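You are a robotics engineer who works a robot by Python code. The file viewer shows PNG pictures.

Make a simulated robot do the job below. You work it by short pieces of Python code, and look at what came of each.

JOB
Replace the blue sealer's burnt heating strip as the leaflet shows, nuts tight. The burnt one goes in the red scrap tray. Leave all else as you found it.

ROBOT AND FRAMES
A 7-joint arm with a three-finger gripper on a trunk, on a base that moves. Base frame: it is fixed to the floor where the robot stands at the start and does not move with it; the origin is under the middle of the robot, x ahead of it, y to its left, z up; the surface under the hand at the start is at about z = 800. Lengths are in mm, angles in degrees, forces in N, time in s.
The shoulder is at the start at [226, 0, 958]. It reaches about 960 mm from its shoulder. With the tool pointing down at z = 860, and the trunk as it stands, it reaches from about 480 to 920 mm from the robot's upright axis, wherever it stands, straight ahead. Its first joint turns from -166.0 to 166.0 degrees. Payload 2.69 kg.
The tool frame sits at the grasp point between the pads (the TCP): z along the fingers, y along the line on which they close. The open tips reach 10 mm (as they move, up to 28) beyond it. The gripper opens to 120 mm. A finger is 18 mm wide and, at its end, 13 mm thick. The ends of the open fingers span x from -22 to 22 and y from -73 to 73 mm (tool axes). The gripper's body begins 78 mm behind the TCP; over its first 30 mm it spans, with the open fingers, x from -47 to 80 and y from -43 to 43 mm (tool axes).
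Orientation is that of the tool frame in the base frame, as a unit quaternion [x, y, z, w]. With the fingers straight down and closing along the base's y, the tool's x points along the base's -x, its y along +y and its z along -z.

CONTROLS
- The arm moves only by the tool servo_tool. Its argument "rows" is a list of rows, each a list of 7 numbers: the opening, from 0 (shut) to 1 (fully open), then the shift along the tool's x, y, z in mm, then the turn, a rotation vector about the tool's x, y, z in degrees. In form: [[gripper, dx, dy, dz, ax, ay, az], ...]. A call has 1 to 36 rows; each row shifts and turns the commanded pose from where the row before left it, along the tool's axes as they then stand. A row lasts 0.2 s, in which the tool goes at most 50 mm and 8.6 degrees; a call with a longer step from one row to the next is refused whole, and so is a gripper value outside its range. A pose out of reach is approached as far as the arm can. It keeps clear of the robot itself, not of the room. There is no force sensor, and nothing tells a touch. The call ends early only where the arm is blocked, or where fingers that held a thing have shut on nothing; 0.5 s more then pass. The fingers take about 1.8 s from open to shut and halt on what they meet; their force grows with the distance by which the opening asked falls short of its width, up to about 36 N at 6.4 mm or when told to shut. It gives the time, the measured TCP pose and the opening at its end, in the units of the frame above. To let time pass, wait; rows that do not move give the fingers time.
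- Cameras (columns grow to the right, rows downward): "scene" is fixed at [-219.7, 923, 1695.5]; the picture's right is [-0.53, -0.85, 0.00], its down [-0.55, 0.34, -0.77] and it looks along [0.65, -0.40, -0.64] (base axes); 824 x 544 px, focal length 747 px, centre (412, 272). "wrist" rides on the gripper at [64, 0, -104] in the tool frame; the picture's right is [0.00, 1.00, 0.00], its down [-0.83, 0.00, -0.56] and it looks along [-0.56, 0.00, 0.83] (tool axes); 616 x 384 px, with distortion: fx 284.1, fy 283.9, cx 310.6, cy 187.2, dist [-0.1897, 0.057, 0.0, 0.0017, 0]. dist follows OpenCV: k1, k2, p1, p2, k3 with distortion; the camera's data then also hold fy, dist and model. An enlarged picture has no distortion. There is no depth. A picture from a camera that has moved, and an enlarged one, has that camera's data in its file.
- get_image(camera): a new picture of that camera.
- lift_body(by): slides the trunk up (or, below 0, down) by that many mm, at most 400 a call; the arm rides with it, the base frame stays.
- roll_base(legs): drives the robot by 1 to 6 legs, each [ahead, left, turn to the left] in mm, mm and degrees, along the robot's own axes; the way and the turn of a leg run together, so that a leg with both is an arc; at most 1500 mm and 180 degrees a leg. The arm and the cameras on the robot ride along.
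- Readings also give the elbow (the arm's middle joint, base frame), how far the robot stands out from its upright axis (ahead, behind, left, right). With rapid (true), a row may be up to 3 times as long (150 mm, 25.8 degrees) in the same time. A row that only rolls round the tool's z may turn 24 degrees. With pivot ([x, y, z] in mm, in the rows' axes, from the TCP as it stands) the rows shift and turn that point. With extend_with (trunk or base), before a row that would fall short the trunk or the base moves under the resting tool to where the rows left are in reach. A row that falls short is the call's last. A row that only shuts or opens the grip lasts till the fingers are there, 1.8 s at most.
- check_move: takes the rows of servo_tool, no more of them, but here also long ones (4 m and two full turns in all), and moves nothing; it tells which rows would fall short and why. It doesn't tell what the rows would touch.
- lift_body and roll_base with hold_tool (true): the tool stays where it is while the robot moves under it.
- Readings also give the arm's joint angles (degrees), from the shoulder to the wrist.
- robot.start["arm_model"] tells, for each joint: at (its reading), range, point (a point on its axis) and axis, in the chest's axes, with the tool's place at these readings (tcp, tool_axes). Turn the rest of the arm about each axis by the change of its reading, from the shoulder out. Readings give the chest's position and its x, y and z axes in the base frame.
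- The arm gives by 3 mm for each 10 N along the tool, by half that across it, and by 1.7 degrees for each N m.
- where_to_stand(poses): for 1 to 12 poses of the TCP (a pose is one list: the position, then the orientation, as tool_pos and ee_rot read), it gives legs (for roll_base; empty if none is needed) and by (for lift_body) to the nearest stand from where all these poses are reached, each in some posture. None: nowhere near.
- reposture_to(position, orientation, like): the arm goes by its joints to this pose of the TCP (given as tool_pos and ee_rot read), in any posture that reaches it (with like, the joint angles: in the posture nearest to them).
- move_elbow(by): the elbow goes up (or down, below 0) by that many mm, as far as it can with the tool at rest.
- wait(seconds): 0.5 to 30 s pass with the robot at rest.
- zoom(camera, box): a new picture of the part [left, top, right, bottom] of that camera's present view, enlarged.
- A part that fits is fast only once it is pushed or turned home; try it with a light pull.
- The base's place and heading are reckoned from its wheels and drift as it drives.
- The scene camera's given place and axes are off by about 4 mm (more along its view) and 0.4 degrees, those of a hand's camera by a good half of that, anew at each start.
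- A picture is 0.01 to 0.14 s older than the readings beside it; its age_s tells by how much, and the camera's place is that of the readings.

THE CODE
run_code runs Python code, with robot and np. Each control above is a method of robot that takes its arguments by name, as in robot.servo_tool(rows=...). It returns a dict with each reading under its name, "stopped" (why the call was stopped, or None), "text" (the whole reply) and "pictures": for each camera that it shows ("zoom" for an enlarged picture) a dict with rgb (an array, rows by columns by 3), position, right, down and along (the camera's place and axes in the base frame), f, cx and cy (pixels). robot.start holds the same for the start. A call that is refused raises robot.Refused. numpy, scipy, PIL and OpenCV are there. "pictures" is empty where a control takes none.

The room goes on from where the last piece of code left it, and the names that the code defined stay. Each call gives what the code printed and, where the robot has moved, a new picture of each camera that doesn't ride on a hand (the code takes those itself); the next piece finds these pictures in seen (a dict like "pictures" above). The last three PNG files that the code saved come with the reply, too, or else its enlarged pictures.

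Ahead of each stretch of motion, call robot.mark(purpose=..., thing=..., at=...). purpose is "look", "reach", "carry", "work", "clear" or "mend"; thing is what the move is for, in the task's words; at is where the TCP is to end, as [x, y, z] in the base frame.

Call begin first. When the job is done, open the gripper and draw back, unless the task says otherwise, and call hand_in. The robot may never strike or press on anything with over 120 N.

Request:
begin()

```text
The code runs in /workdir/runs/start0.
t: 0.0
tool_pos: [572.5, 43.7, 1030.6]
ee_rot: [0.0, 1.0, 0.001, 0.0]
grip_width: 120.1
joint angles: [-68.9, 110.6, 53.2, 111.2, 54.8, 113.3, 123.4]
elbow: [371.3, 296.8, 1103.7]
trunk travel left (down, up): [-535.0, 78.0]
robot x, y, heading: [0.2, -4.0, -0.2]
stands out: [622.0, 306.0, 366.0, 306.0]
chest position: [124.6, 0.2, 957.6]
chest axes: [[1.0, 0.0, 0.0], [0.0, 1.0, 0.0], [0.0, 0.0, 1.0]]
at 0 s; pictures: scene
```

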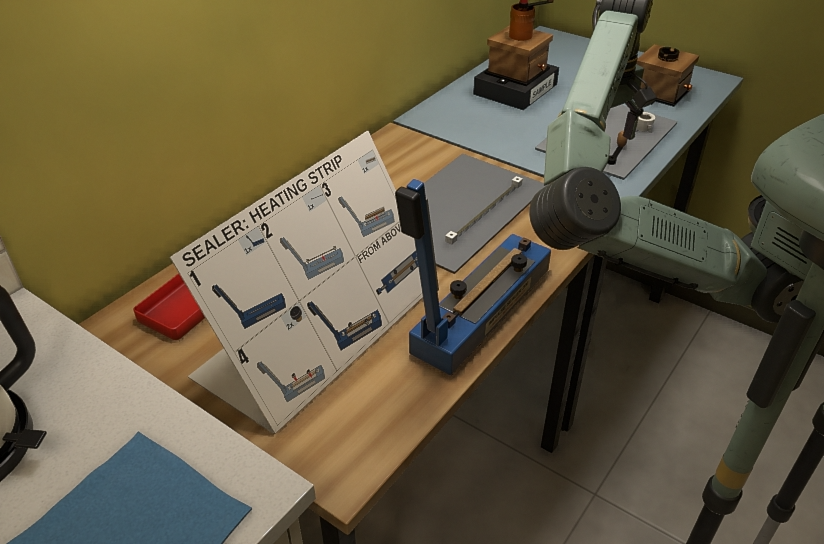

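```python
from PIL import Image
import json
def save(p,name):
    Image.fromarray(p['rgb']).save(name)
def Z(cam,box,name):
    r=robot.zoom(camera=cam,box=box)
    p=r['pictures']['zoom']; save(p,name); return p
z1=Z('scene',[160,120,440,440],'z1.png')
z2=Z('scene',[380,160,580,380],'z2.png')
w=robot.get_image(camera='wrist'); save(w['pictures']['wrist'],'w0.png')
print(z1['rgb'].shape,{k:v for k,v in z1.items() if k!='rgb'})
print({k:v for k,v in w['pictures']['wrist'].items() if k!='rgb'})
print({k:v for k,v in robot.start.items() if k!='pictures'})
```

```text
(544, 824, 3) {'position': array([-219.7,  923. , 1695.5]), 'right': array([-0.5285, -0.8489,  0.    ]), 'down': array([-0.5468,  0.3404, -0.765 ]), 'along': array([ 0.6494, -0.4043, -0.6441]), 'f': 1270.4, 'cx': 602.4, 'cy': 258.4, 'age_s': 0.092}
{'position': array([ 509.3,   44.4, 1134.9]), 'right': array([-4.2e-03,  1.0e+00, -8.0e-04]), 'down': array([0.8295, 0.0039, 0.5585]), 'along': array([ 0.5585,  0.0016, -0.8295]), 'f': 284.1, 'cx': 310.6, 'cy': 187.2, 'fy': 283.9, 'dist': array([-0.1897,  0.057 ,  0.    ,  0.0017,  0.    ]), 'model': 'radial', 'age_s': 0.046}
{'stopped': None, 'text': 't: 0.0\ntool_pos: [572.5, 43.7, 1030.6]\nee_rot: [0.0, 1.0, 0.001, 0.0]\ngrip_width: 120.1\njoint angles: [-68.9, 110.6, 53.2, 111.2, 54.8, 113.3, 123.4]\nelbow: [371.3, 296.8, 1103.7]\ntrunk travel left (down, up): [-535.0, 78.0]\nrobot x, y, heading: [0.2, -4.0, -0.2]\nstands out: [622.0, 306.0, 366.0, 306.0]\nchest position: [124.6, 0.2, 957.6]\nchest axes: [[1.0, 0.0, 0.0], [0.0, 1.0, 0.0], [0.0, 0.0, 1.0]]', 't': 0.0, 'tool_pos': [572.5, 43.7, 1030.6], 'ee_rot': [0.0, 1.0, 0.001, 0.0], 'grip_width': 120.1, 'joint angles': [-68.9, 110.6, 53.2, 111.2, 54.8, 113.3, 123.4], 'elbow': [371.3, 296.8, 1103.7], 'trunk travel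 left (down, up)': [-535.0, 78.0], 'robot x, y, heading': [0.2, -4.0, -0.2], 'stands out': [622.0, 306.0, 366.0, 306.0], 'chest position': [124.6, 0.2, 957.6], 'chest axes': [[1.0, 0.0, 0.0], [0.0, 1.0, 0.0], [0.0, 0.0, 1.0]], 'arm_model': {'at': [-68.92, 110.57, 53.2, 111.21, 54.78, 113.29, 123.36], 'range': [[-164.0, 164.0], [-66.0, 124.0], [-147.0, 147.0], [2.0, 147.0], [-164.0, 164.0], [-115.0, 115.0], [-172.0, 172.0]], 'point': [[100.0, 0.0, 100.0], [100.0, 0.0, 0.0], [136.4, 94.3, 37.9], [244.9, 297.4, 146.3], [322.7, 231.5, 210.6], [446.1, 43.6, 307.4], [446.1, 43.6, 237.4]], 'axis': [[0.0, 0.0, -1.0], [0.9331, -0.3597, 0.0], [0.3368, 0.8736, 0.3514], [0.6601, 0.047, -0.7497], [0.5041, -0.7677, 0.3957], [0.8356, 0.5493, 0.001], [0.001, 0.0003, -1.0]], 'slides': [False, False, False, False, False, False, False], 'tcp': [446.3, 43.7, 72.0], 'tool_axes': [[-1.0, 0.0007, -0.001], [0.0007, 1.0, 0.0003], [0.001, 0.0003, -1.0]]}}
at 0 s; pictures: z1.png, z2.png, w0.png
```

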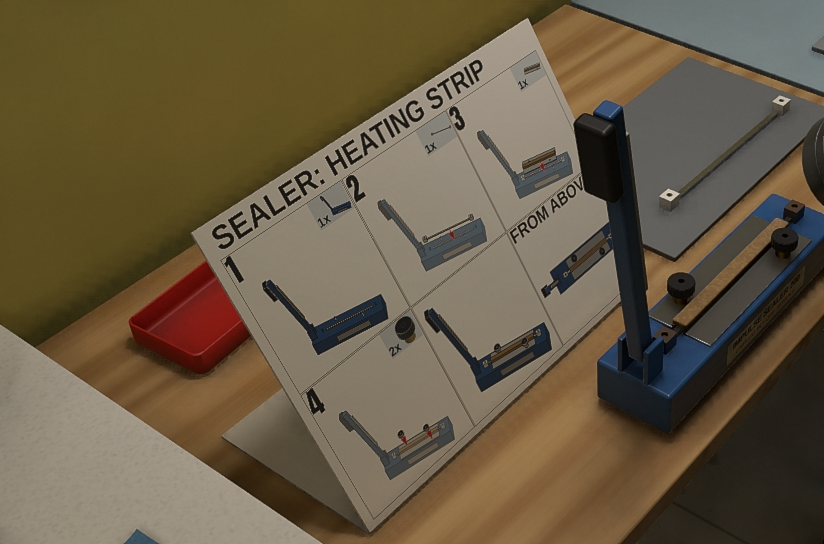

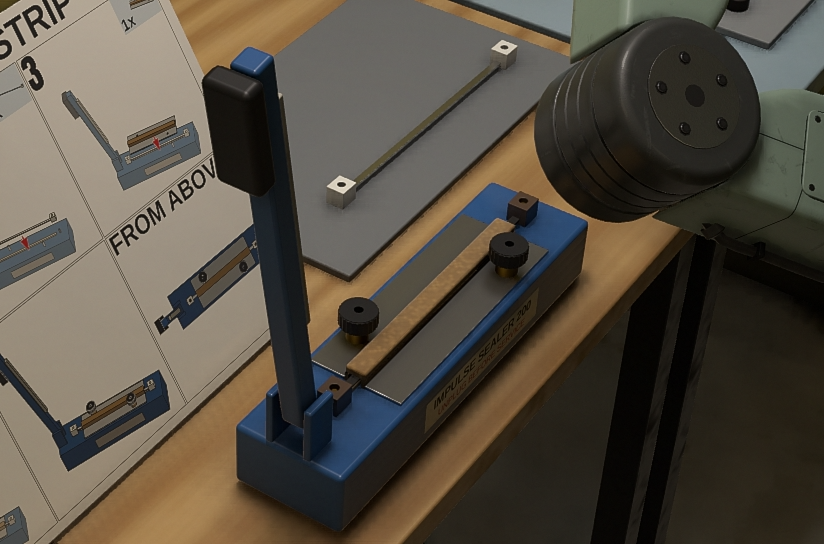

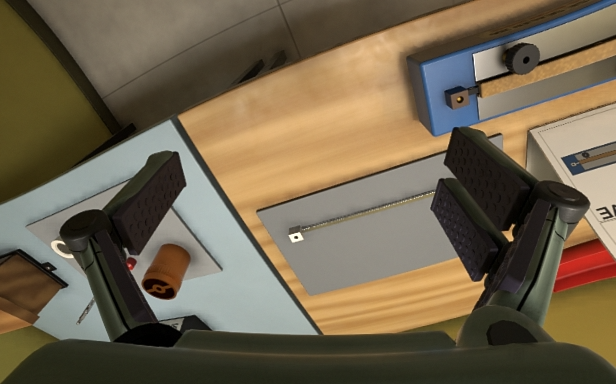

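```python
z3=Z('scene',[180,210,320,350],'z1.png')
z4=Z('scene',[270,140,410,280],'z2.png')
z5=Z('scene',[230,290,400,420],'z3.png')
```

```text
at 0 s; pictures: z1.png, z2.png, z3.png
```

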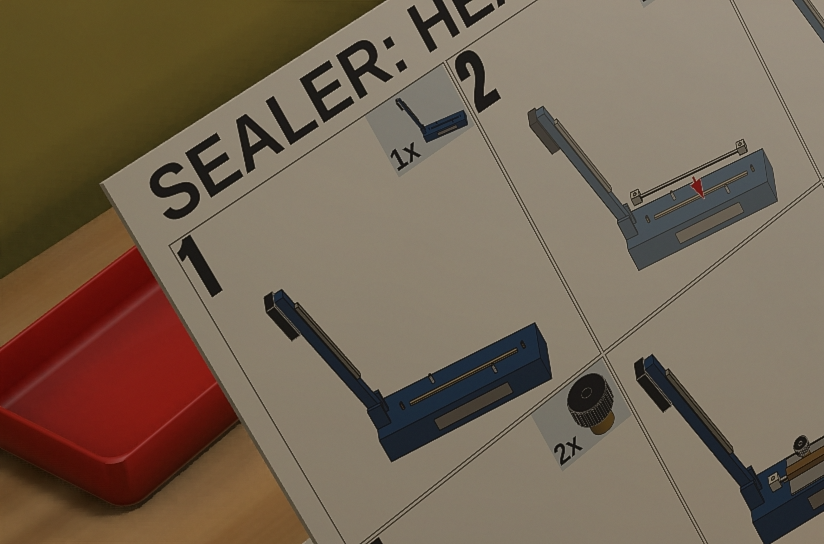

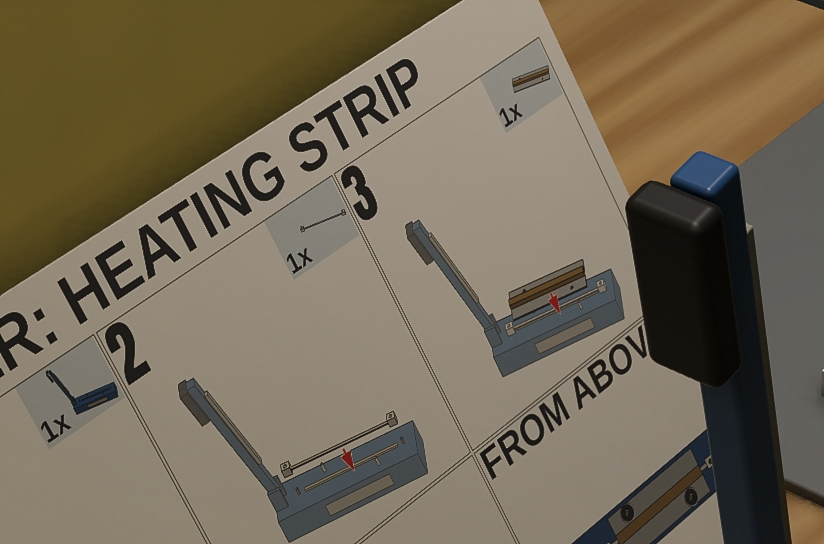

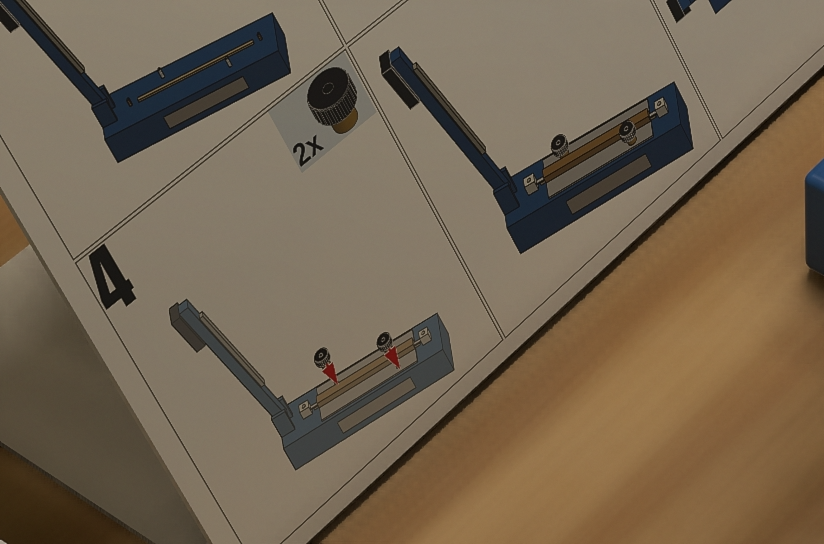

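```python
za=Z('scene',[420,225,557,335],'z1.png')
zb=Z('scene',[425,160,562,260],'z2.png')
zc=Z('wrist',[400,0,616,140],'z3.png')
print({k:v for k,v in zc.items() if k!='rgb'}, zc['rgb'].shape)
```

```text
{'position': array([ 509.3,   44.4, 1134.9]), 'right': array([-4.2e-03,  1.0e+00, -8.0e-04]), 'down': array([0.8295, 0.0039, 0.5585]), 'along': array([ 0.5585,  0.0016, -0.8295]), 'f': 640.1, 'cx': -200.5, 'cy': 493.8, 'age_s': 0.046} (385, 616, 3)
at 0 s; pictures: z1.png, z2.png, z3.png
```

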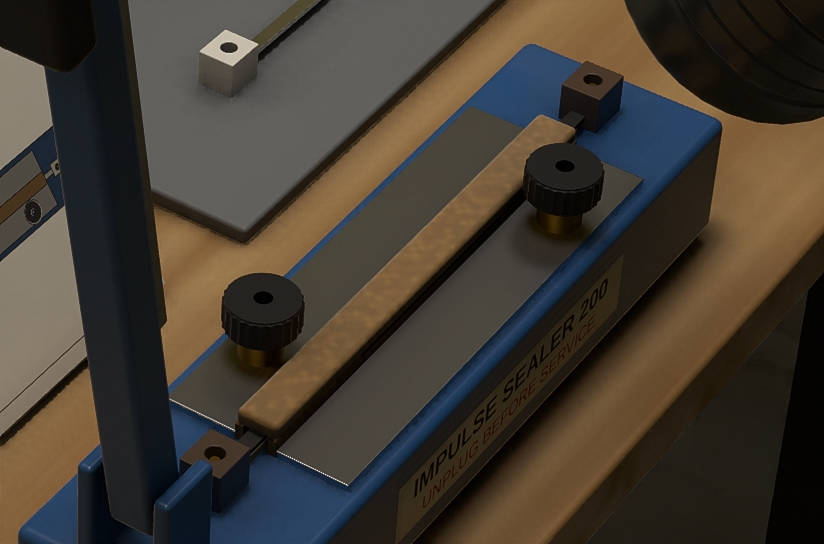

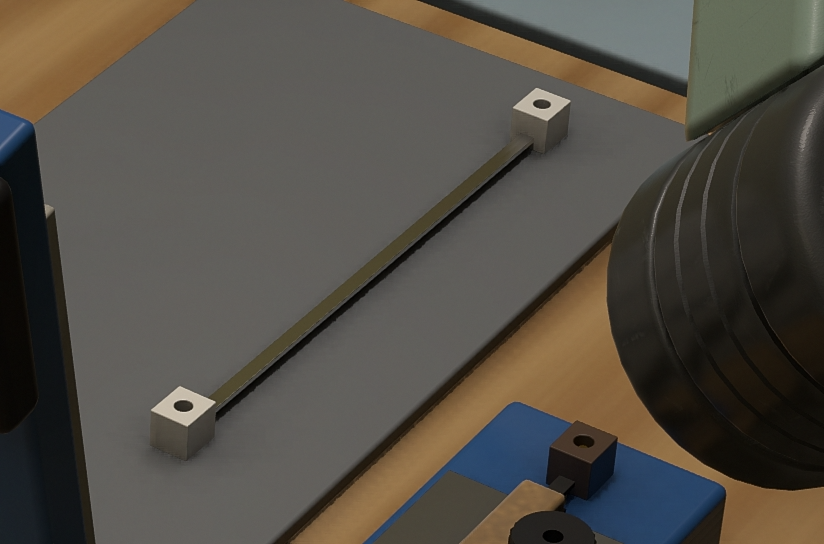

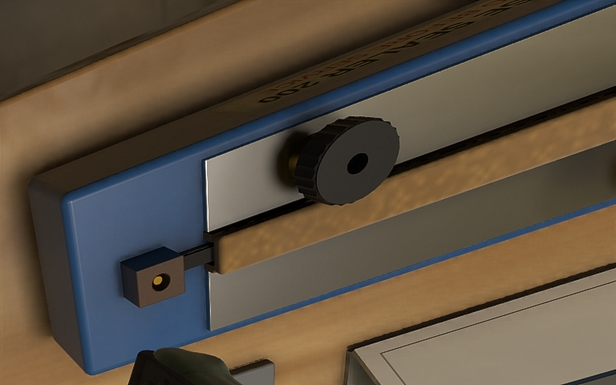

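```python
import cv2
from scipy.spatial.transform import Rotation as R
np.set_printoptions(precision=2,suppress=True,linewidth=150)
def ray(p,u,v):
    if 'dist' in p and p['dist'] is not None:
        K=np.array([[p['f'],0,p['cx']],[0,p.get('fy',p['f']),p['cy']],[0,0,1]])
        x,y=cv2.undistortPointsIter(np.array([[[u,v]]],float),K,np.array(p['dist']),None,None,(3,100,1e-9))[0,0]
    else:
        x=(u-p['cx'])/p['f']; y=(v-p['cy'])/p['f']
    d=np.array(p['along'])+x*np.array(p['right'])+y*np.array(p['down'])
    return np.array(p['position'],float),d/np.linalg.norm(d)
def atz(p,u,v,z):
    o,d=ray(p,u,v); return o+d*(z-o[2])/d[2]
def tri(*obs):
    A=np.zeros((3,3));b=np.zeros(3);rs=[ray(*o) for o in obs]
    for o,d in rs:
        M=np.eye(3)-np.outer(d,d);A+=M;b+=M@o
    x=np.linalg.solve(A,b)
    return x,[round(float(np.linalg.norm(np.cross(x-o,d))),2) for o,d in rs]
def proj(p,X):
    d=np.array(X,float)-p['position']; z=d@p['along']; x=d@p['right']/z;y=d@p['down']/z
    if 'dist' in p:
        k1,k2,p1,p2,k3=p['dist'];r2=x*x+y*y;s=1+k1*r2+k2*r2*r2
        x,y=x*s+2*p1*x*y+p2*(r2+2*x*x),y*s+p1*(r2+2*y*y)+2*p2*x*y
    return np.array([p['cx']+p['f']*x,p['cy']+p.get('fy',p['f'])*y])
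w0=w['pictures']['wrist']
print('blk',tri((za,593,79),(zc,161,282)))
print('nutA',tri((za,565,166),(zc,357,163)))
print('new',tri((zb,541,103),(w0,296,237)))
print('cover corner',tri((za,643,178),(zc,205,160)),tri((za,474,107),(zc,211,331)))
zd=Z('wrist',[240,130,460,300],'z3.png')
s0=robot.start['pictures']['scene']
ze=Z('scene',[100,240,260,360],'z2.png')
```

```text
blk (array([579.26, 188.39, 873.  ]), [2.93, 2.93])
nutA (array([534.99, 237.56, 883.8 ]), [3.05, 3.05])
new (array([804.83,  23.09, 824.7 ]), [2.75, 2.75])
cover corner (array([537.02, 197.92, 859.57]), [2.97, 2.97]) (array([603.06, 223.84, 859.94]), [3.87, 3.87])
at 0 s; pictures: z3.png, z2.png
```

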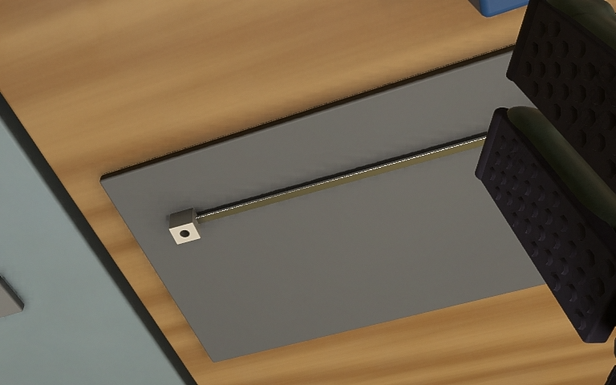

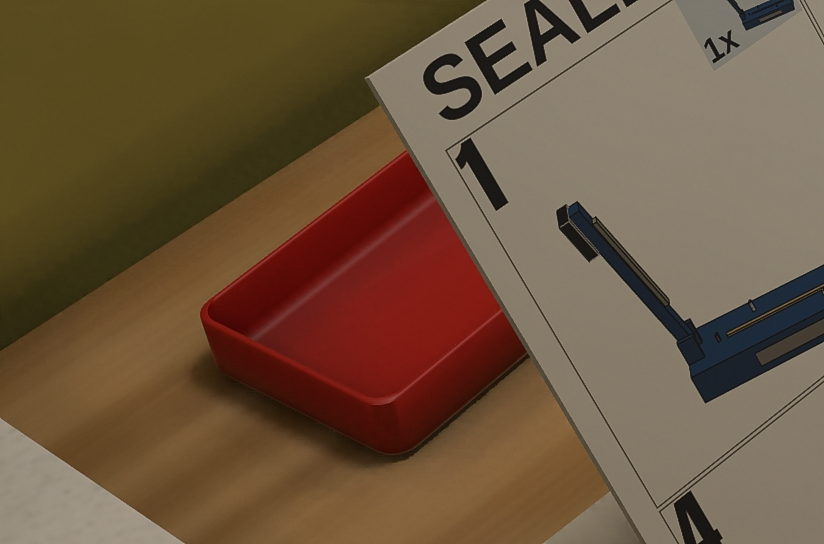

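```python
def P(n,x): print(n,np.round(x,1))
P('blk1',atz(za,593,79,873));P('blk2',atz(za,215,453,873))
P('nutA',atz(za,565,166,884));P('nutB',atz(za,263,297,884))
for n,uv in dict(c1=(643,178),c2=(474,107),c3=(348,486),c4=(168,399)).items(): P(n,atz(za,*uv,859))
for n,uv in dict(r1=(540,114),r2=(577,129),r3=(275,428),r4=(238,411)).items(): P(n,atz(za,*uv,872))
P('n1',atz(zb,541,103,823));P('n2',atz(zb,183,406,823))
for n,uv in dict(m1=(463,154),m2=(454,272),m3=(545,183)).items(): P(n,atz(s0,*uv,805))
for n,uv in dict(m1=(257,211),m2=(310,295),m3=(502,133)).items(): P('w'+n,atz(w0,*uv,805))
for n,uv in dict(t1=(347,530),t2=(80,322),t3=(392,122),t4=(590,258),l1=(275,433),l2=(188,377),l3=(425,300)).items(): P(n,atz(s0,*uv,800))
for n,uv in dict(tr1=(200,312),tr2=(385,408),tr3=(405,152),tr4=(500,310)).items(): P(n,atz(ze,*uv,835))
P('trb',atz(ze,395,461,800))
for n,uv in dict(s1=(237,432),s2=(346,482),s3=(588,220),s4=(493,181)).items(): P(n,atz(z2,*uv,857))
P('sb',atz(z2,340,533,800));P('sb2',atz(z2,237,480,800))
for z in (1000,1040,1080,1120):
    P('armtop%d'%z,atz(z2,253,57,z)); P('leaf',atz(s0,171,257,z));P('leaf2',atz(s0,368,130,z))
P('hinge',atz(z2,300,420,880))
```

```text
blk1 [575.6 188.4 873. ]
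blk2 [484.8 415.5 873. ]
nutA [531.2 237.5 884. ]
nutB [529.6 366.3 884. ]
c1 [534.2 197.  859. ]
c2 [599.  223.4 859. ]
c3 [461.1 378.9 859. ]
c4 [526.8 405.5 859. ]
r1 [570.5 216.6 872. ]
r2 [556.6 210.7 872. ]
r3 [485.2 391.7 872. ]
r4 [498.2 397.3 872. ]
n1 [802.6  22.9 823. ]
n2 [714.8 251.8 823. ]
m1 [970.9  45.  805. ]
m2 [637.1 298.1 805. ]
m3 [779.4 -36.6 805. ]
wm1 [774.8 -35.1 805. ]
wm2 [985.4  44.8 805. ]
wm3 [642.2 302.  805. ]
t1 [279.8 713.  800. ]
t2 [872.  917.3 800. ]
t3 [1192.   101.7  800. ]
t4 [539.3  51.5 800. ]
l1 [476.1 728.9 800. ]
l2 [651.3 801.4 800. ]
l3 [605.2 382.2 800. ]
tr1 [814.7 833.5 835. ]
tr2 [728.6 791.4 835. ]
tr3 [864.4 738.7 835. ]
tr4 [756.7 738.3 835. ]
trb [738.  791.9 800. ]
s1 [497.1 482.  857. ]
s2 [423.8 447.5 857. ]
s3 [547.6 148.9 857. ]
s4 [621.8 178.8 857. ]
sb [432.3 444.  800. ]
sb2 [507.4 475.7 800. ]
armtop1000 [ 675.5  358.4 1000. ]
leaf [ 699.3  771.  1000. ]
leaf2 [ 874.2  338.7 1000. ]
armtop1040 [ 624.   390.9 1040. ]
leaf [ 646.5  779.8 1040. ]
leaf2 [ 811.3  372.3 1040. ]
armtop1080 [ 572.5  423.3 1080. ]
leaf [ 593.6  788.5 1080. ]
leaf2 [ 748.4  405.9 1080. ]
armtop1120 [ 521.   455.8 1120. ]
leaf [ 540.8  797.3 1120. ]
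leaf2 [ 685.5  439.5 1120. ]
hinge [465.6 454.9 880. ]
at 0 s; pictures: none, as the robot has not moved
```

```python
print(w['text'])
print(robot.check_move(rows=[[0.45,40,190,60,0,0,0]])['text'])
zf=Z('scene',[520,0,720,200],'z1.png')
zg=Z('wrist',[480,100,616,320],'z2.png')
zh=Z('scene',[500,200,824,544],'z3.png')
C0=np.array([531,302.,0]);U=np.array([-0.371,0.9286,0]);V=np.array([0.9286,0.371,0])
def uv(x): x=np.array(x)-C0; return np.array([x@U,x@V,x[2]])
def W(u,v,z): return C0+u*U+v*V+np.array([0,0,z])
for p in [(552,291),(616,276),(560,255),(616,240)]: print(uv(atz(w0,*p,830)))
```

```text
taken
every row is in reach
[ 67.79 505.8  830.  ]
[188.67 504.13 830.  ]
[ 63.85 382.87 830.  ]
[158.95 381.28 830.  ]
at 0 s; pictures: scene, z1.png, z2.png, z3.png
```

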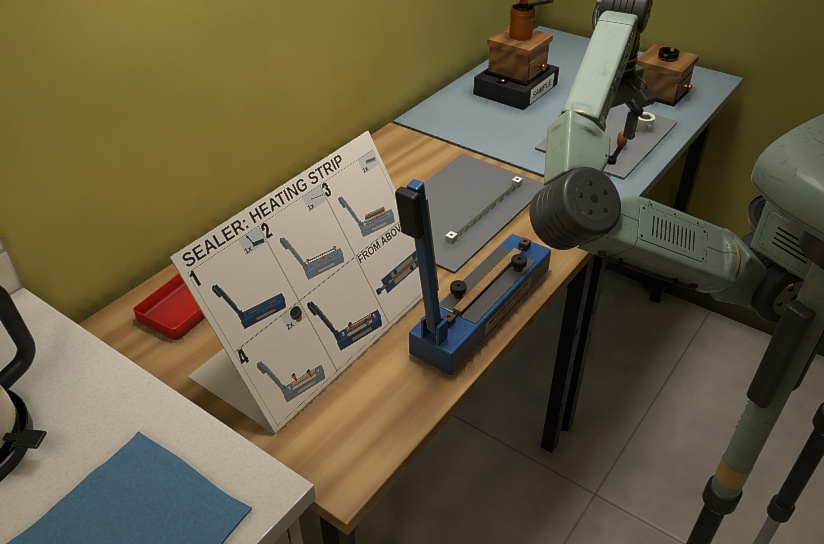

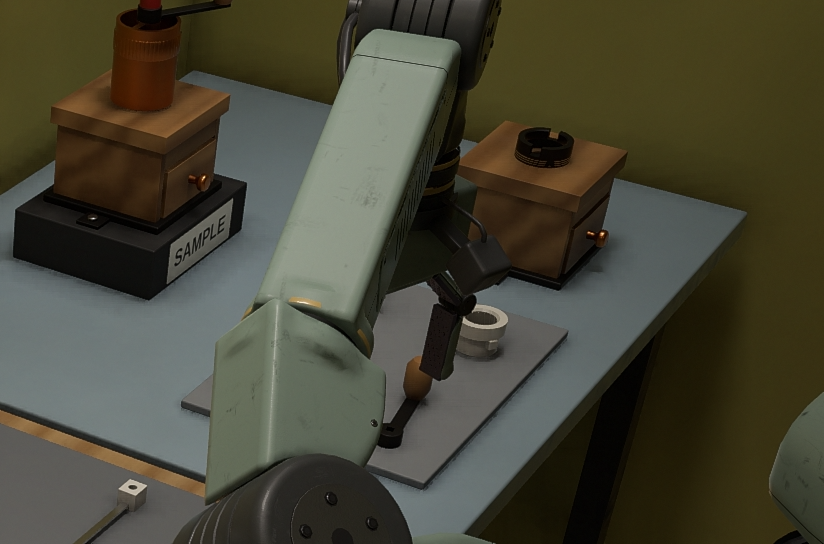

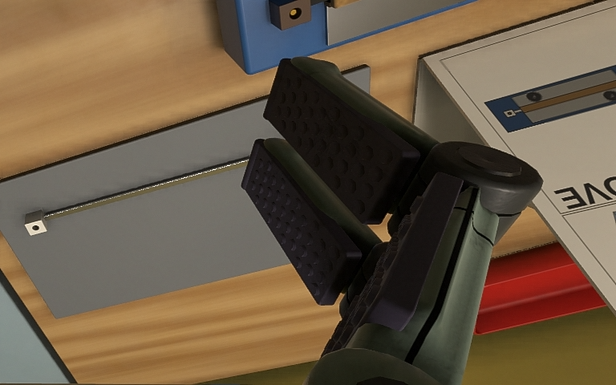

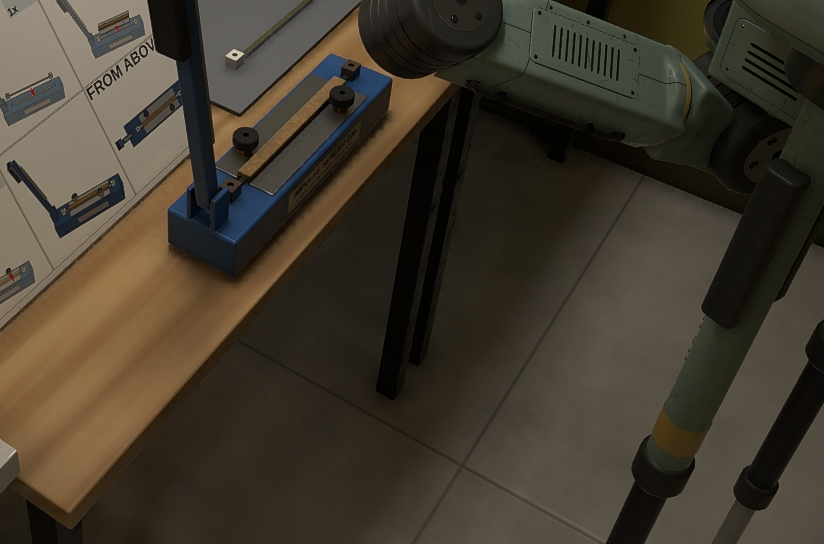

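```python
from scipy.spatial.transform import Slerp
from scipy.interpolate import PchipInterpolator
AM=robot.start['arm_model']
def fk(q,r=None):
    pts=[np.array(p,float) for p in AM['point']]+[np.array(AM['tcp'],float)]
    ax=[np.array(a,float)/np.linalg.norm(a) for a in AM['axis']]; T=np.array(AM['tool_axes']).T
    for i in range(7):
        M=R.from_rotvec(ax[i]*np.radians(q[i]-AM['at'][i])).as_matrix()
        for j in range(i+1,8): pts[j]=pts[i]+M@(pts[j]-pts[i])
        for j in range(i+1,7): ax[j]=M@ax[j]
        T=M@T
    pts=np.array(pts)
    if r is not None:
        A=np.array(r['chest axes']).T; pts=pts@A.T+np.array(r['chest position']); T=A@T
    return pts,T
D=np.diag([-1.,1,-1])
def Ry(psi): return R.from_euler('z',psi,degrees=True).as_matrix()@D
def yaw_of(r):
    M=R.from_quat(r['ee_rot']).as_matrix(); return np.degrees(np.arctan2(-M[0,1],M[1,1])),M[:,2]
cmd=dict(p=np.array([572.5,43.7,1030.6]),yaw=0.,g=120.)
LOG=[]
def show(r):
    y,z=yaw_of(r); LOG.append((dict(cmd),r))
    print('t',r['t'],'pos',r['tool_pos'],'cmd',np.round(cmd['p'],1),'yaw %.2f/%.2f'%(y,cmd['yaw']),'tilt',np.round(np.degrees(z[:2]),2),'g',r['grip_width'],'q',r['joint angles'],'stop',r['stopped'])
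def send(states,**kw):
    # states: (x,y,z,yaw,opening mm) per row, tool pointing down
    out=None
    for k in range(0,len(states),36):
        rows=[];p=cmd['p'].copy();yw=cmd['yaw']
        for s in states[k:k+36]:
            d=Ry(yw).T@(np.array(s[:3])-p)
            rows.append([float(np.clip(s[4]/120,0,1)),*map(float,d),0,0,float(-(s[3]-yw))]);p=np.array(s[:3],float);yw=float(s[3])
        out=robot.servo_tool(rows=rows,**kw)
        cmd.update(p=p,yaw=yw,g=float(s[4]));show(out)
        if out['stopped']: print(out['text']);break
    return out
def path(wps,v=40,w=8.0,nmin=2):
    # smooth path through waypoints (x,y,z,yaw,g), eased at both ends
    A=np.array([[*cmd['p'],cmd['yaw'],cmd['g']]]+[list(x) for x in wps],float)
    d=np.diff(A,axis=0);c=np.maximum(np.maximum(np.linalg.norm(d[:,:3],axis=1)/v,np.abs(d[:,3])/w),1e-3)
    t=np.r_[0,np.cumsum(c)];f=PchipInterpolator(t,A)
    tt=np.linspace(0,t[-1],2001);B=f(tt);d=np.diff(B,axis=0)
    s=np.r_[0,np.cumsum(np.maximum(np.maximum(np.linalg.norm(d[:,:3],axis=1)/v,np.abs(d[:,3])/w),1e-9))]
    n=nmin
    while True:
        k=np.arange(n);sp=np.minimum(1,np.minimum((k+0.7)/2.5,(n-k-0.5)/3.0))
        if sp.sum()>=s[-1]:break
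        n+=1
    ss=np.cumsum(sp)/sp.sum()*s[-1]
    return [x for x in f(np.interp(ss,s,tt))]
def go(*wps,v=40,w=8.0,nmin=2): return send(path(wps,v,w,nmin))
def grip(g): return send([[*cmd['p'],cmd['yaw'],g]])
def WI(name=None):
    p=robot.get_image(camera='wrist')['pictures']['wrist']
    if name: save(p,name)
    return p
robot.mark(purpose='reach',thing='near nut',at=[533,237,965])
r=go([533,237,965,0,50])
print(r['text'])
w1=WI('w.png'); print({k:v for k,v in w1.items() if k!='rgb'})
a1=Z('wrist',[200,40,420,200],'z1.png')
a2=Z('wrist',[400,10,616,170],'z2.png')
```

```text
t 2.0 pos [531.3, 236.4, 964.6] cmd [533. 237. 965.] yaw -0.34/0.00 tilt [-0.12 -0.23] g 50.0 q [-98.6, 107.4, 62.8, 112.8, 62.0, 106.7, 157.6] stop None
t: 2.0
tool_pos: [531.3, 236.4, 964.6]
ee_rot: [0.003, 1.0, -0.002, -0.001]
grip_width: 50.0
joint angles: [-98.6, 107.4, 62.8, 112.8, 62.0, 106.7, 157.6]
elbow: [205.7, 340.8, 1080.4]
joints allow a turn about the tool's z of: [20.0, -20.0]
trunk travel left (down, up): [-535.0, 78.0]
robot x, y, heading: [0.2, -4.0, -0.2]
stands out: [580.0, 306.0, 412.0, 306.0]
chest position: [126.2, 0.1, 957.7]
chest axes: [[1.0, 0.0, 0.0], [0.0, 1.0, -0.0001], [0.0, 0.0001, 1.0]]
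{'position': array([ 469.4,  237.7, 1068.7]), 'right': array([ 0.,  1., -0.]), 'down': array([0.83, 0.  , 0.55]), 'along': array([ 0.55, -0.  , -0.83]), 'f': 284.1, 'cx': 310.6, 'cy': 187.2, 'fy': 283.9, 'dist': array([-0.19,  0.06,  0.  ,  0.  ,  0.  ]), 'model': 'radial', 'age_s': 0.051}
at 2 s; pictures: scene, w.png, z1.png, z2.png
```

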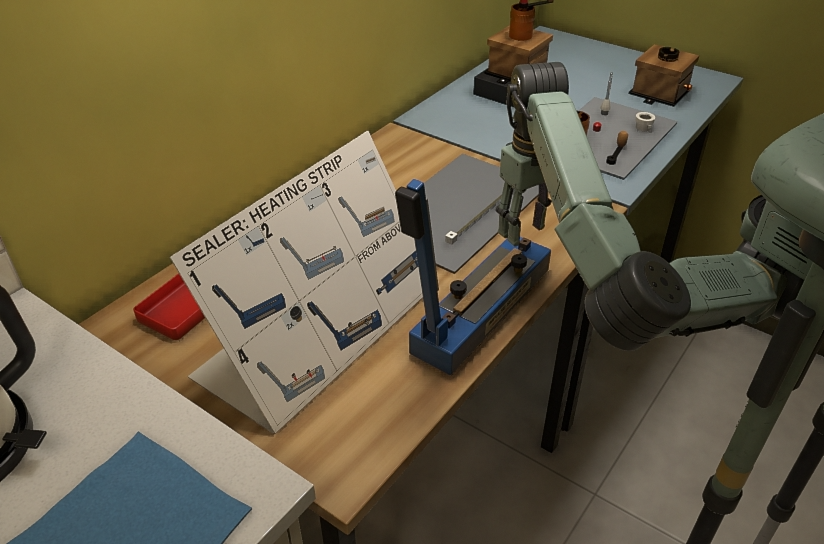

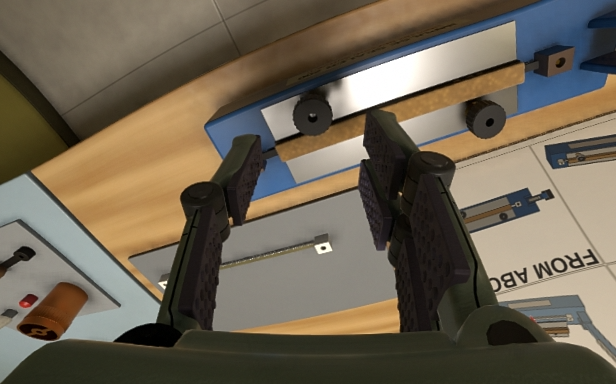

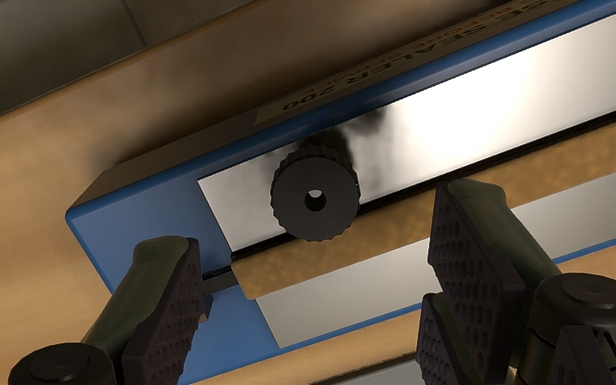

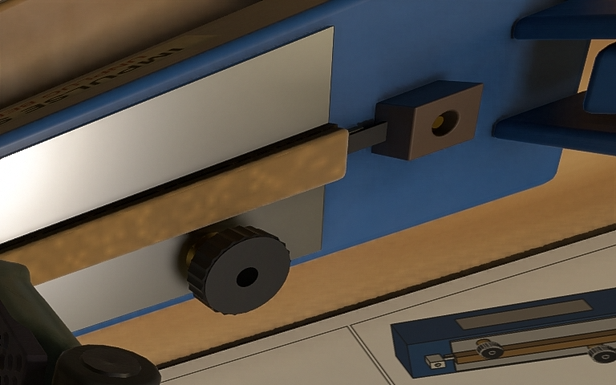

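```python
np.set_printoptions(precision=4,suppress=True,linewidth=150)
for p in (w0,w1,a1,a2): print(p['position'],p['right'],p['down'],p['along'],p['f'],p['cx'],p['cy'])
np.set_printoptions(precision=2)
print(fk(r['joint angles'],r)[0][-1], fk(robot.start['joint angles'],robot.start)[0][-1])
print('nutA',tri((zc,357,163),(a1,315.5,200.5)),tri((za,565,166),(a1,315.5,200.5)))
print('c1',tri((zc,205,160),(a1,197,180)),tri((za,643,178),(a1,197,180)))
print('c2',tri((zc,211,331),(a1,279,348)),tri((za,474,107),(a1,279,348)))
print('nutB',tri((za,263,297),(a2,247,277)))
print('blk2',tri((za,215,453),(a2,445,123)))
b1=Z('scene',[470,150,607,290],'z1.png')
b2=Z('wrist',[130,200,360,310],'z2.png')
b3=Z('wrist',[260,80,363,144],'z3.png')
print(b3['f'],b3['cx'],b3['cy'])
```

```text
[ 509.3   44.4 1134.9] [-0.0042  1.     -0.0008] [0.8295 0.0039 0.5585] [ 0.5585  0.0016 -0.8295] 284.1 310.6 187.2
[ 469.4  237.7 1068.7] [ 0.0008  1.     -0.0042] [0.8325 0.0016 0.554 ] [ 0.554  -0.0039 -0.8325] 284.1 310.6 187.2
[ 469.4  237.7 1068.7] [ 0.0008  1.     -0.0042] [0.8325 0.0016 0.554 ] [ 0.554  -0.0039 -0.8325] 629.6 310.6 355.5
[ 469.4  237.7 1068.7] [ 0.0008  1.     -0.0042] [0.8325 0.0016 0.554 ] [ 0.554  -0.0039 -0.8325] 577.4 -149.3 420.6
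[532.02 236.88 964.  ] [ 570.98   43.84 1029.72]
nutA (array([536.65, 238.63, 884.63]), [0.93, 0.93]) (array([534.41, 237.24, 882.92]), [2.12, 2.12])
c1 (array([538.44, 198.92, 860.45]), [1.08, 1.08]) (array([536.68, 197.08, 858.  ]), [1.85, 1.85])
c2 (array([605.16, 224.67, 861.4 ]), [1.18, 1.18]) (array([602.27, 223.35, 859.19]), [2.69, 2.69])
nutB (array([533.17, 365.87, 883.44]), [2.44, 2.44])
blk2 (array([489.07, 415.12, 871.91]), [2.78, 2.78])
1616.8 303.2 632.1
at 2 s; pictures: z1.png, z2.png, z3.png
```

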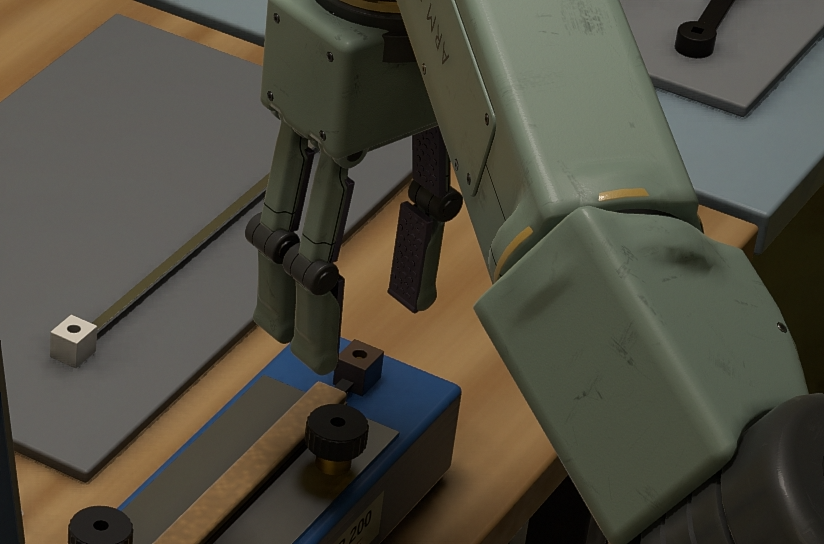

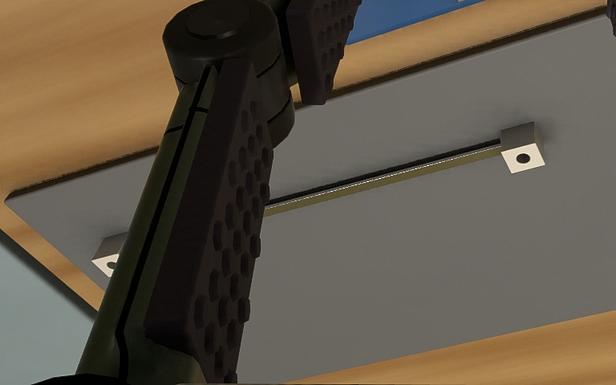

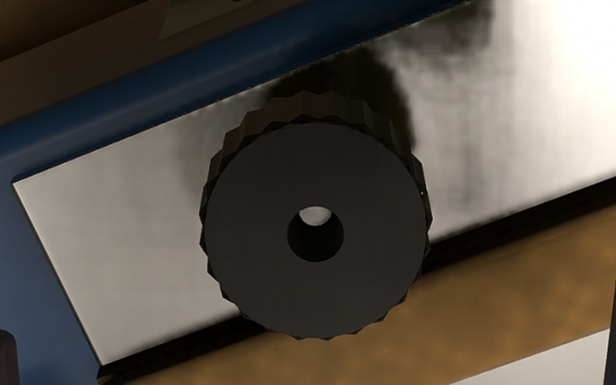

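```python
from scipy.optimize import least_squares
th=np.radians(33.85)
CAMR=np.array([[0,1,0],[-np.cos(th),0,-np.sin(th)],[-np.sin(th),0,np.cos(th)]]).T; CAMP=np.array([64,0,-104.])
for rr in (robot.start,r):
    T=fk(rr['joint angles'])[1]; print(R.from_matrix(T@D).as_rotvec(degrees=True),fk(rr['joint angles'])[0][-1])
def crop(p,c,h=20,s=8):
    x0=int(round(c[0]))-h;y0=int(round(c[1]))-h
    M=np.array([[s,0,-x0*s],[0,s,-y0*s]],float)
    im=cv2.warpAffine(p['rgb'],M,(2*h*s,2*h*s),flags=cv2.INTER_CUBIC)
    im=(255*(im/max(1,np.percentile(im,99.5))).clip(0,1)**0.7).astype(np.uint8).copy()
    cx=int(round((c[0]-x0)*s));cy=int(round((c[1]-y0)*s))
    cv2.drawMarker(im,(cx,cy),(255,0,0),cv2.MARKER_CROSS,14,1)
    return im
def sheet(items,name,h=20,s=5,cols=5):
    ims=[]
    for n,p,c in items:
        im=crop(p,c,h,s);cv2.putText(im,n,(2,12),0,0.45,(0,255,0),1);ims.append(im)
    while len(ims)%cols: ims.append(np.zeros_like(ims[0]))
    Image.fromarray(np.vstack([np.hstack(ims[i:i+cols]) for i in range(0,len(ims),cols)])).save(name)
OBS=[('blk1',za,(593,79)),('blk1',zc,(161,282)),('nutA',za,(565,166)),('nutA',zc,(357,163)),('nutA',b3,(315.5,234)),
('nutB',za,(263,297)),('nutB',a2,(247,277)),('blk2',za,(215,453)),('blk2',a2,(445,123)),
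('c1',za,(643,178)),('c1',zc,(205,160)),('c1',a1,(197,180)),('c2',za,(474,107)),('c2',zc,(211,331)),('c2',a1,(279,348)),
('c3',za,(348,486)),('c3',a2,(333,26)),('c4',a2,(322,250)),('c4',za,(168,399)),
('n1',zb,(541,103)),('n1',zd,(184.5,233.5)),('n2',zb,(183,406)),('n2',b2,(523,158))]
sheet(OBS,'z1.png')
f1=Z('wrist',[200,100,303,164],'z2.png');f2=Z('wrist',[330,95,433,175],'z3.png')
for p in (f1,f2): print(p['f'],p['cx'],p['cy'])
```

```text
[ 0.06 -0.08 -0.08] [446.38  43.64  72.12]
[-0.28  0.19 -0.26] [405.82 236.78   6.33]
1596.0 656.2 515.4
1282.3 -27.5 440.2
at 2 s; pictures: z1.png, z2.png, z3.png
```

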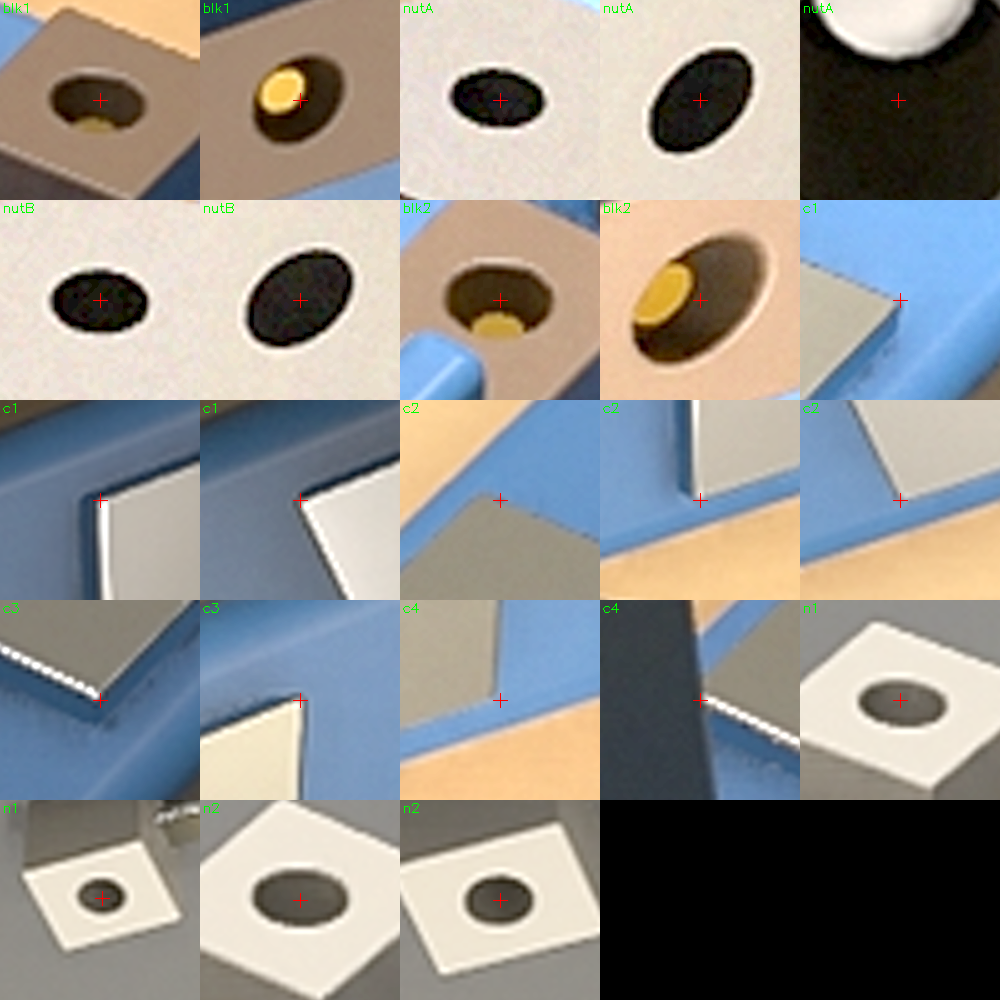

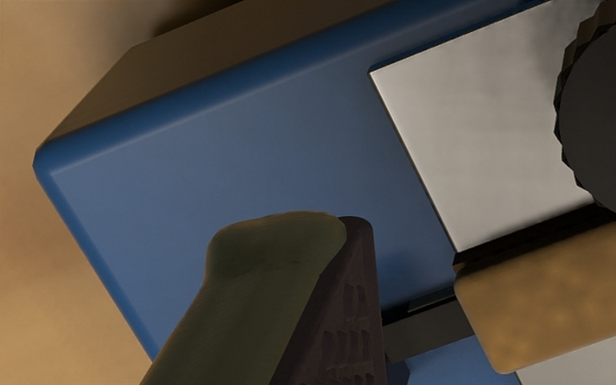

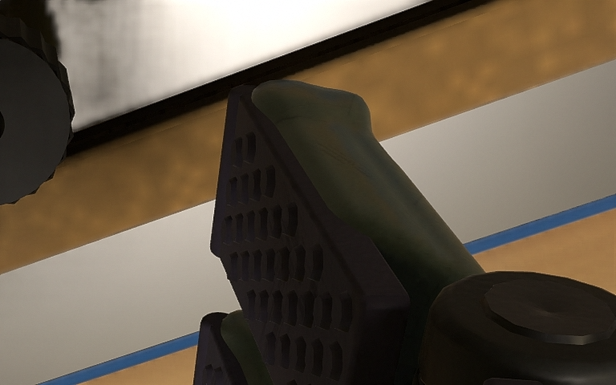

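```python
OBS=[('blk1',za,(592.5,79.7)),('blk1',zc,(160.7,281.8)),('nutA',za,(564.5,165.6)),('nutA',zc,(357.2,163.1)),('nutA',b3,(315.5,233.7)),
('nutB',za,(263,297.3)),('nutB',a2,(247,276.6)),('blk2',za,(214.6,452.8)),('blk2',a2,(444.8,122.6)),
('c1',za,(642.8,178.4)),('c1',zc,(204.6,159.8)),('c1',a1,(197,180)),('c2',za,(470.7,105.3)),('c2',zc,(210.3,331)),('c2',a1,(279.5,348.3)),
('c3',za,(347.8,485.4)),('c3',a2,(333,25.5)),('c4',a2,(321,249.2)),
('n1',zb,(541.4,103.5)),('n1',zd,(184.4,233)),('n2',zb,(183,405.6)),('n2',b2,(522.8,158))]
ST={}   # stations: key = camera position as given
def key(p): return tuple(np.round(p['position'],1))
def camR(p):
    M=np.array([p['right'],p['down'],p['along']]).T; u,_,vt=np.linalg.svd(M); return u@vt
def station(p,cp=None,cy=None,extra=None,wc=1.0):
    cp=cmd['p'] if cp is None else cp; cy=cmd['yaw'] if cy is None else cy
    Rm=camR(p)@CAMR.T; pm=np.array(p['position'])-Rm@CAMP
    ps=[pm,np.array(cp,float)];Rs=[Rm,Ry(cy)];ws=[1,wc]
    if extra is not None: ps.append(np.array(extra['tool_pos']));Rs.append(R.from_quat(extra['ee_rot']).as_matrix());ws.append(1)
    ST[key(p)]=(np.average(ps,0,ws),R.from_matrix(Rs).mean(ws).as_matrix())
    print('station meas-cmd',pm-cp,R.from_matrix(Rm@Ry(cy).T).as_rotvec(degrees=True))
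station(w0,[572.5,43.7,1030.6],0.); station(w1,extra=r)
SK=key(s0)
rv=lambda a:R.from_rotvec(np.radians(a)).as_matrix()
CAL=dict(w=np.zeros(6),s=np.zeros(6),st={})
def toolpose(k,cal=None):
    cal=cal or CAL; d=cal['st'].get(k,np.zeros(6)); p,M=ST[k]; return p+d[:3],rv(d[3:])@M
def campose(k,cal=None):
    cal=cal or CAL
    if k==SK: return np.array(s0['position'])+cal['s'][:3],rv(cal['s'][3:])@camR(s0)
    p,M=toolpose(k,cal); return p+M@(CAMP+cal['w'][:3]),M@rv(cal['w'][3:])@CAMR
def cor(p):
    o,M=campose(key(p)); q=dict(p);q.update(position=o,right=M[:,0],down=M[:,1],along=M[:,2]);return q
def intool(p):
    M=rv(CAL['w'][3:])@CAMR; q=dict(p);q.update(position=CAMP+CAL['w'][:3],right=M[:,0],down=M[:,1],along=M[:,2]);return q
SAMEZ=[['blk1','blk2'],['nutA','nutB'],['c1','c2','c3','c4'],['n1','n2']]
PT={};EXTRA=[]
def BA(verbose=True,sp=0.5,sr=0.13):
    names=sorted({o[0] for o in OBS});ks=[k for k in ST if any(key(o[1])==k for o in OBS)]
    for n in names:
        if n not in PT:
            ob=[o for o in OBS if o[0]==n]
            PT[n]=tri(*[(cor(o[1]),*o[2]) for o in ob])[0] if len({key(o[1]) for o in ob})>1 else atz(cor(ob[0][1]),*ob[0][2],860)
    x0=np.r_[CAL['w'],CAL['s'],np.concatenate([CAL['st'].get(k,np.zeros(6)) for k in ks]),np.concatenate([PT[n] for n in names])]
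    ob=[]
    for n,p,c in OBS:
        d=camR(p).T@ray(p,*c)[1]; ob.append((n,key(p),d[:2]/d[2],1/np.hypot(0.6/p['f'],0.0002)))
    def un(x):
        cal=dict(w=x[:6],s=x[6:12],st={k:x[12+6*i:18+6*i] for i,k in enumerate(ks)});b=12+6*len(ks)
        return cal,{n:x[b+3*i:b+3*i+3] for i,n in enumerate(names)}
    def f(x):
        cal,pt=un(x);cp={k:campose(k,cal) for k in ks+[SK]};res=[]
        for n,k,m,wt in ob:
            d=cp[k][1].T@(pt[n]-cp[k][0]);res+=list((d[:2]/d[2]-m)*wt)
        res+=list(cal['w'][:3]/1.5)+list(cal['w'][3:]/0.2)+list(cal['s'][:3]/4)+list(cal['s'][3:]/0.35)
        for k in ks: res+=list(cal['st'][k][:3]/sp)+list(cal['st'][k][3:]/sr)
        for g in SAMEZ:
            g=[n for n in g if n in pt]
            res+=[(pt[n][2]-pt[g[0]][2])/0.15 for n in g[1:]]
        for e in EXTRA: res+=list(e(cal,pt))
        return np.array(res)
    s=least_squares(f,x0);cal,pt=un(s.x);CAL.update(cal);PT.update(pt)
    sd=np.sqrt(np.diag(np.linalg.pinv(s.jac.T@s.jac)));sc,spt=un(sd)
    if verbose:
        print('cost',2*s.cost,'n',len(s.fun)-len(x0));print('w',cal['w'],sc['w']);print('s',cal['s'])
        for k in ks: print(k,cal['st'][k])
        for n in names: print(n,pt[n],spt[n],'uv',uv(pt[n]))
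        e=s.fun[:2*len(ob)].reshape(-1,2)
        for o,ee in zip(ob,e):
            if np.abs(ee).max()>2: print('big',o[0],o[1],ee)
BA()
print('ridge',tri((cor(za),540,114),(cor(a1),248,301)),tri((cor(za),578,130),(cor(a1),230,263)),tri((cor(za),275,428),(cor(a2),349,128)))
tp,tM=toolpose(key(w1))
for o in [((b1,417,311),(f1,372,219)),((b1,388,291),(f1,388,380))]:
    x,e=tri(*[(cor(a),u,v) for a,u,v in o]); print(tM.T@(x-tp),e)
def at_tool(p,u,v,ax,val):
    o,d=ray(intool(p),u,v);return o+d*(val-o[ax])/d[ax]
print(at_tool(f1,372,217,0,8.5),at_tool(f2,229,86,0,21.5),at_tool(f2,210,253,0,4.5),at_tool(f2,202,314,0,-4.5))
```

```text
station meas-cmd [0.99 0.88 0.41] [-0.05 -0.1   0.24]
station meas-cmd [ 0.02  0.21 -0.53] [-0.24  0.21 -0.05]
cost 7.966733485518971 n 20
w [ 0.06 -0.11  0.01  0.07  0.24 -0.25] [1.46 1.46 1.47 0.16 0.15 0.14]
s [ 0.4   0.83  0.1   0.21 -0.29 -0.18]
(np.float64(509.3), np.float64(44.4), np.float64(1134.9)) [-0.27 -0.06 -0.09 -0.04  0.06  0.05]
(np.float64(469.4), np.float64(237.7), np.float64(1068.7)) [0.26 0.05 0.09 0.01 0.04 0.06]
blk1 [578.99 188.92 873.09] [1.73 1.66 1.77] uv [-122.81    2.61  873.09]
blk2 [489.45 416.02 873.09] [1.71 1.66 1.77] uv [121.3    3.72 873.09]
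c1 [536.58 198.36 859.99] [1.69 1.65 1.78] uv [-98.31 -33.27 859.99]
c2 [603.57 224.61 860.03] [1.78 1.68 1.78] uv [-98.79  38.68 860.03]
c3 [465.07 380.05 859.97] [1.69 1.61 1.78] uv [ 96.94 -32.26 859.97]
c4 [531.79 406.62 859.99] [1.76 1.73 1.78] uv [ 96.85  39.55 859.99]
n1 [804.43  23.54 824.94] [2.5  2.11 2.19] uv [-360.02  150.6   824.94]
n2 [718.38 252.32 824.95] [2.24 1.82 2.18] uv [-115.66  155.57  824.95]
nutA [534.71 238.13 884.35] [1.66 1.6  1.76] uv [-60.69 -20.25 884.35]
nutB [533.59 366.74 884.35] [1.7  1.61 1.76] uv [ 59.16  26.42 884.35]
ridge (array([577.36, 214.13, 869.14]), [0.2, 0.2]) (array([562.32, 208.7 , 869.46]), [0.19, 0.19]) (array([491.5 , 390.58, 869.65]), [0.13, 0.13])
[ 11.44 -24.1   20.55] [0.67, 0.67]
[ -5.36 -23.47  20.83] [0.8, 0.8]
[  8.5  -24.84  26.49] [21.5  26.31 26.08] [ 4.5  25.59 22.25] [-4.5  26.1  25.26]
at 2 s; pictures: none, as the robot has not moved
```

```python
robot.mark(purpose='reach',thing='near nut',at=[534.7,238.1,900])
r=go([534.7,238.1,900,-8,40],v=25)
w2=WI('w.png');station(w2,extra=r)
g1=Z('wrist',[240,100,380,200],'z1.png');print(g1['f'],g1['cx'],g1['cy'])
g2=Z('scene',[450,200,587,290],'z2.png')
print(proj(cor(g1),PT['nutA']))
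```

```text
t 3.7 pos [533.2, 237.8, 899.6] cmd [534.7 238.1 900. ] yaw -7.80/-8.00 tilt [-0.11  0.01] g 40.9 q [-98.7, 100.9, 68.1, 118.7, 69.4, 103.5, 163.4] stop None
station meas-cmd [-0.19  0.47 -0.75] [-0.03  0.23  0.3 ]
1062.4 310.9 336.5
[311.06 240.89]
at 4 s; pictures: scene, w.png, z1.png, z2.png
```

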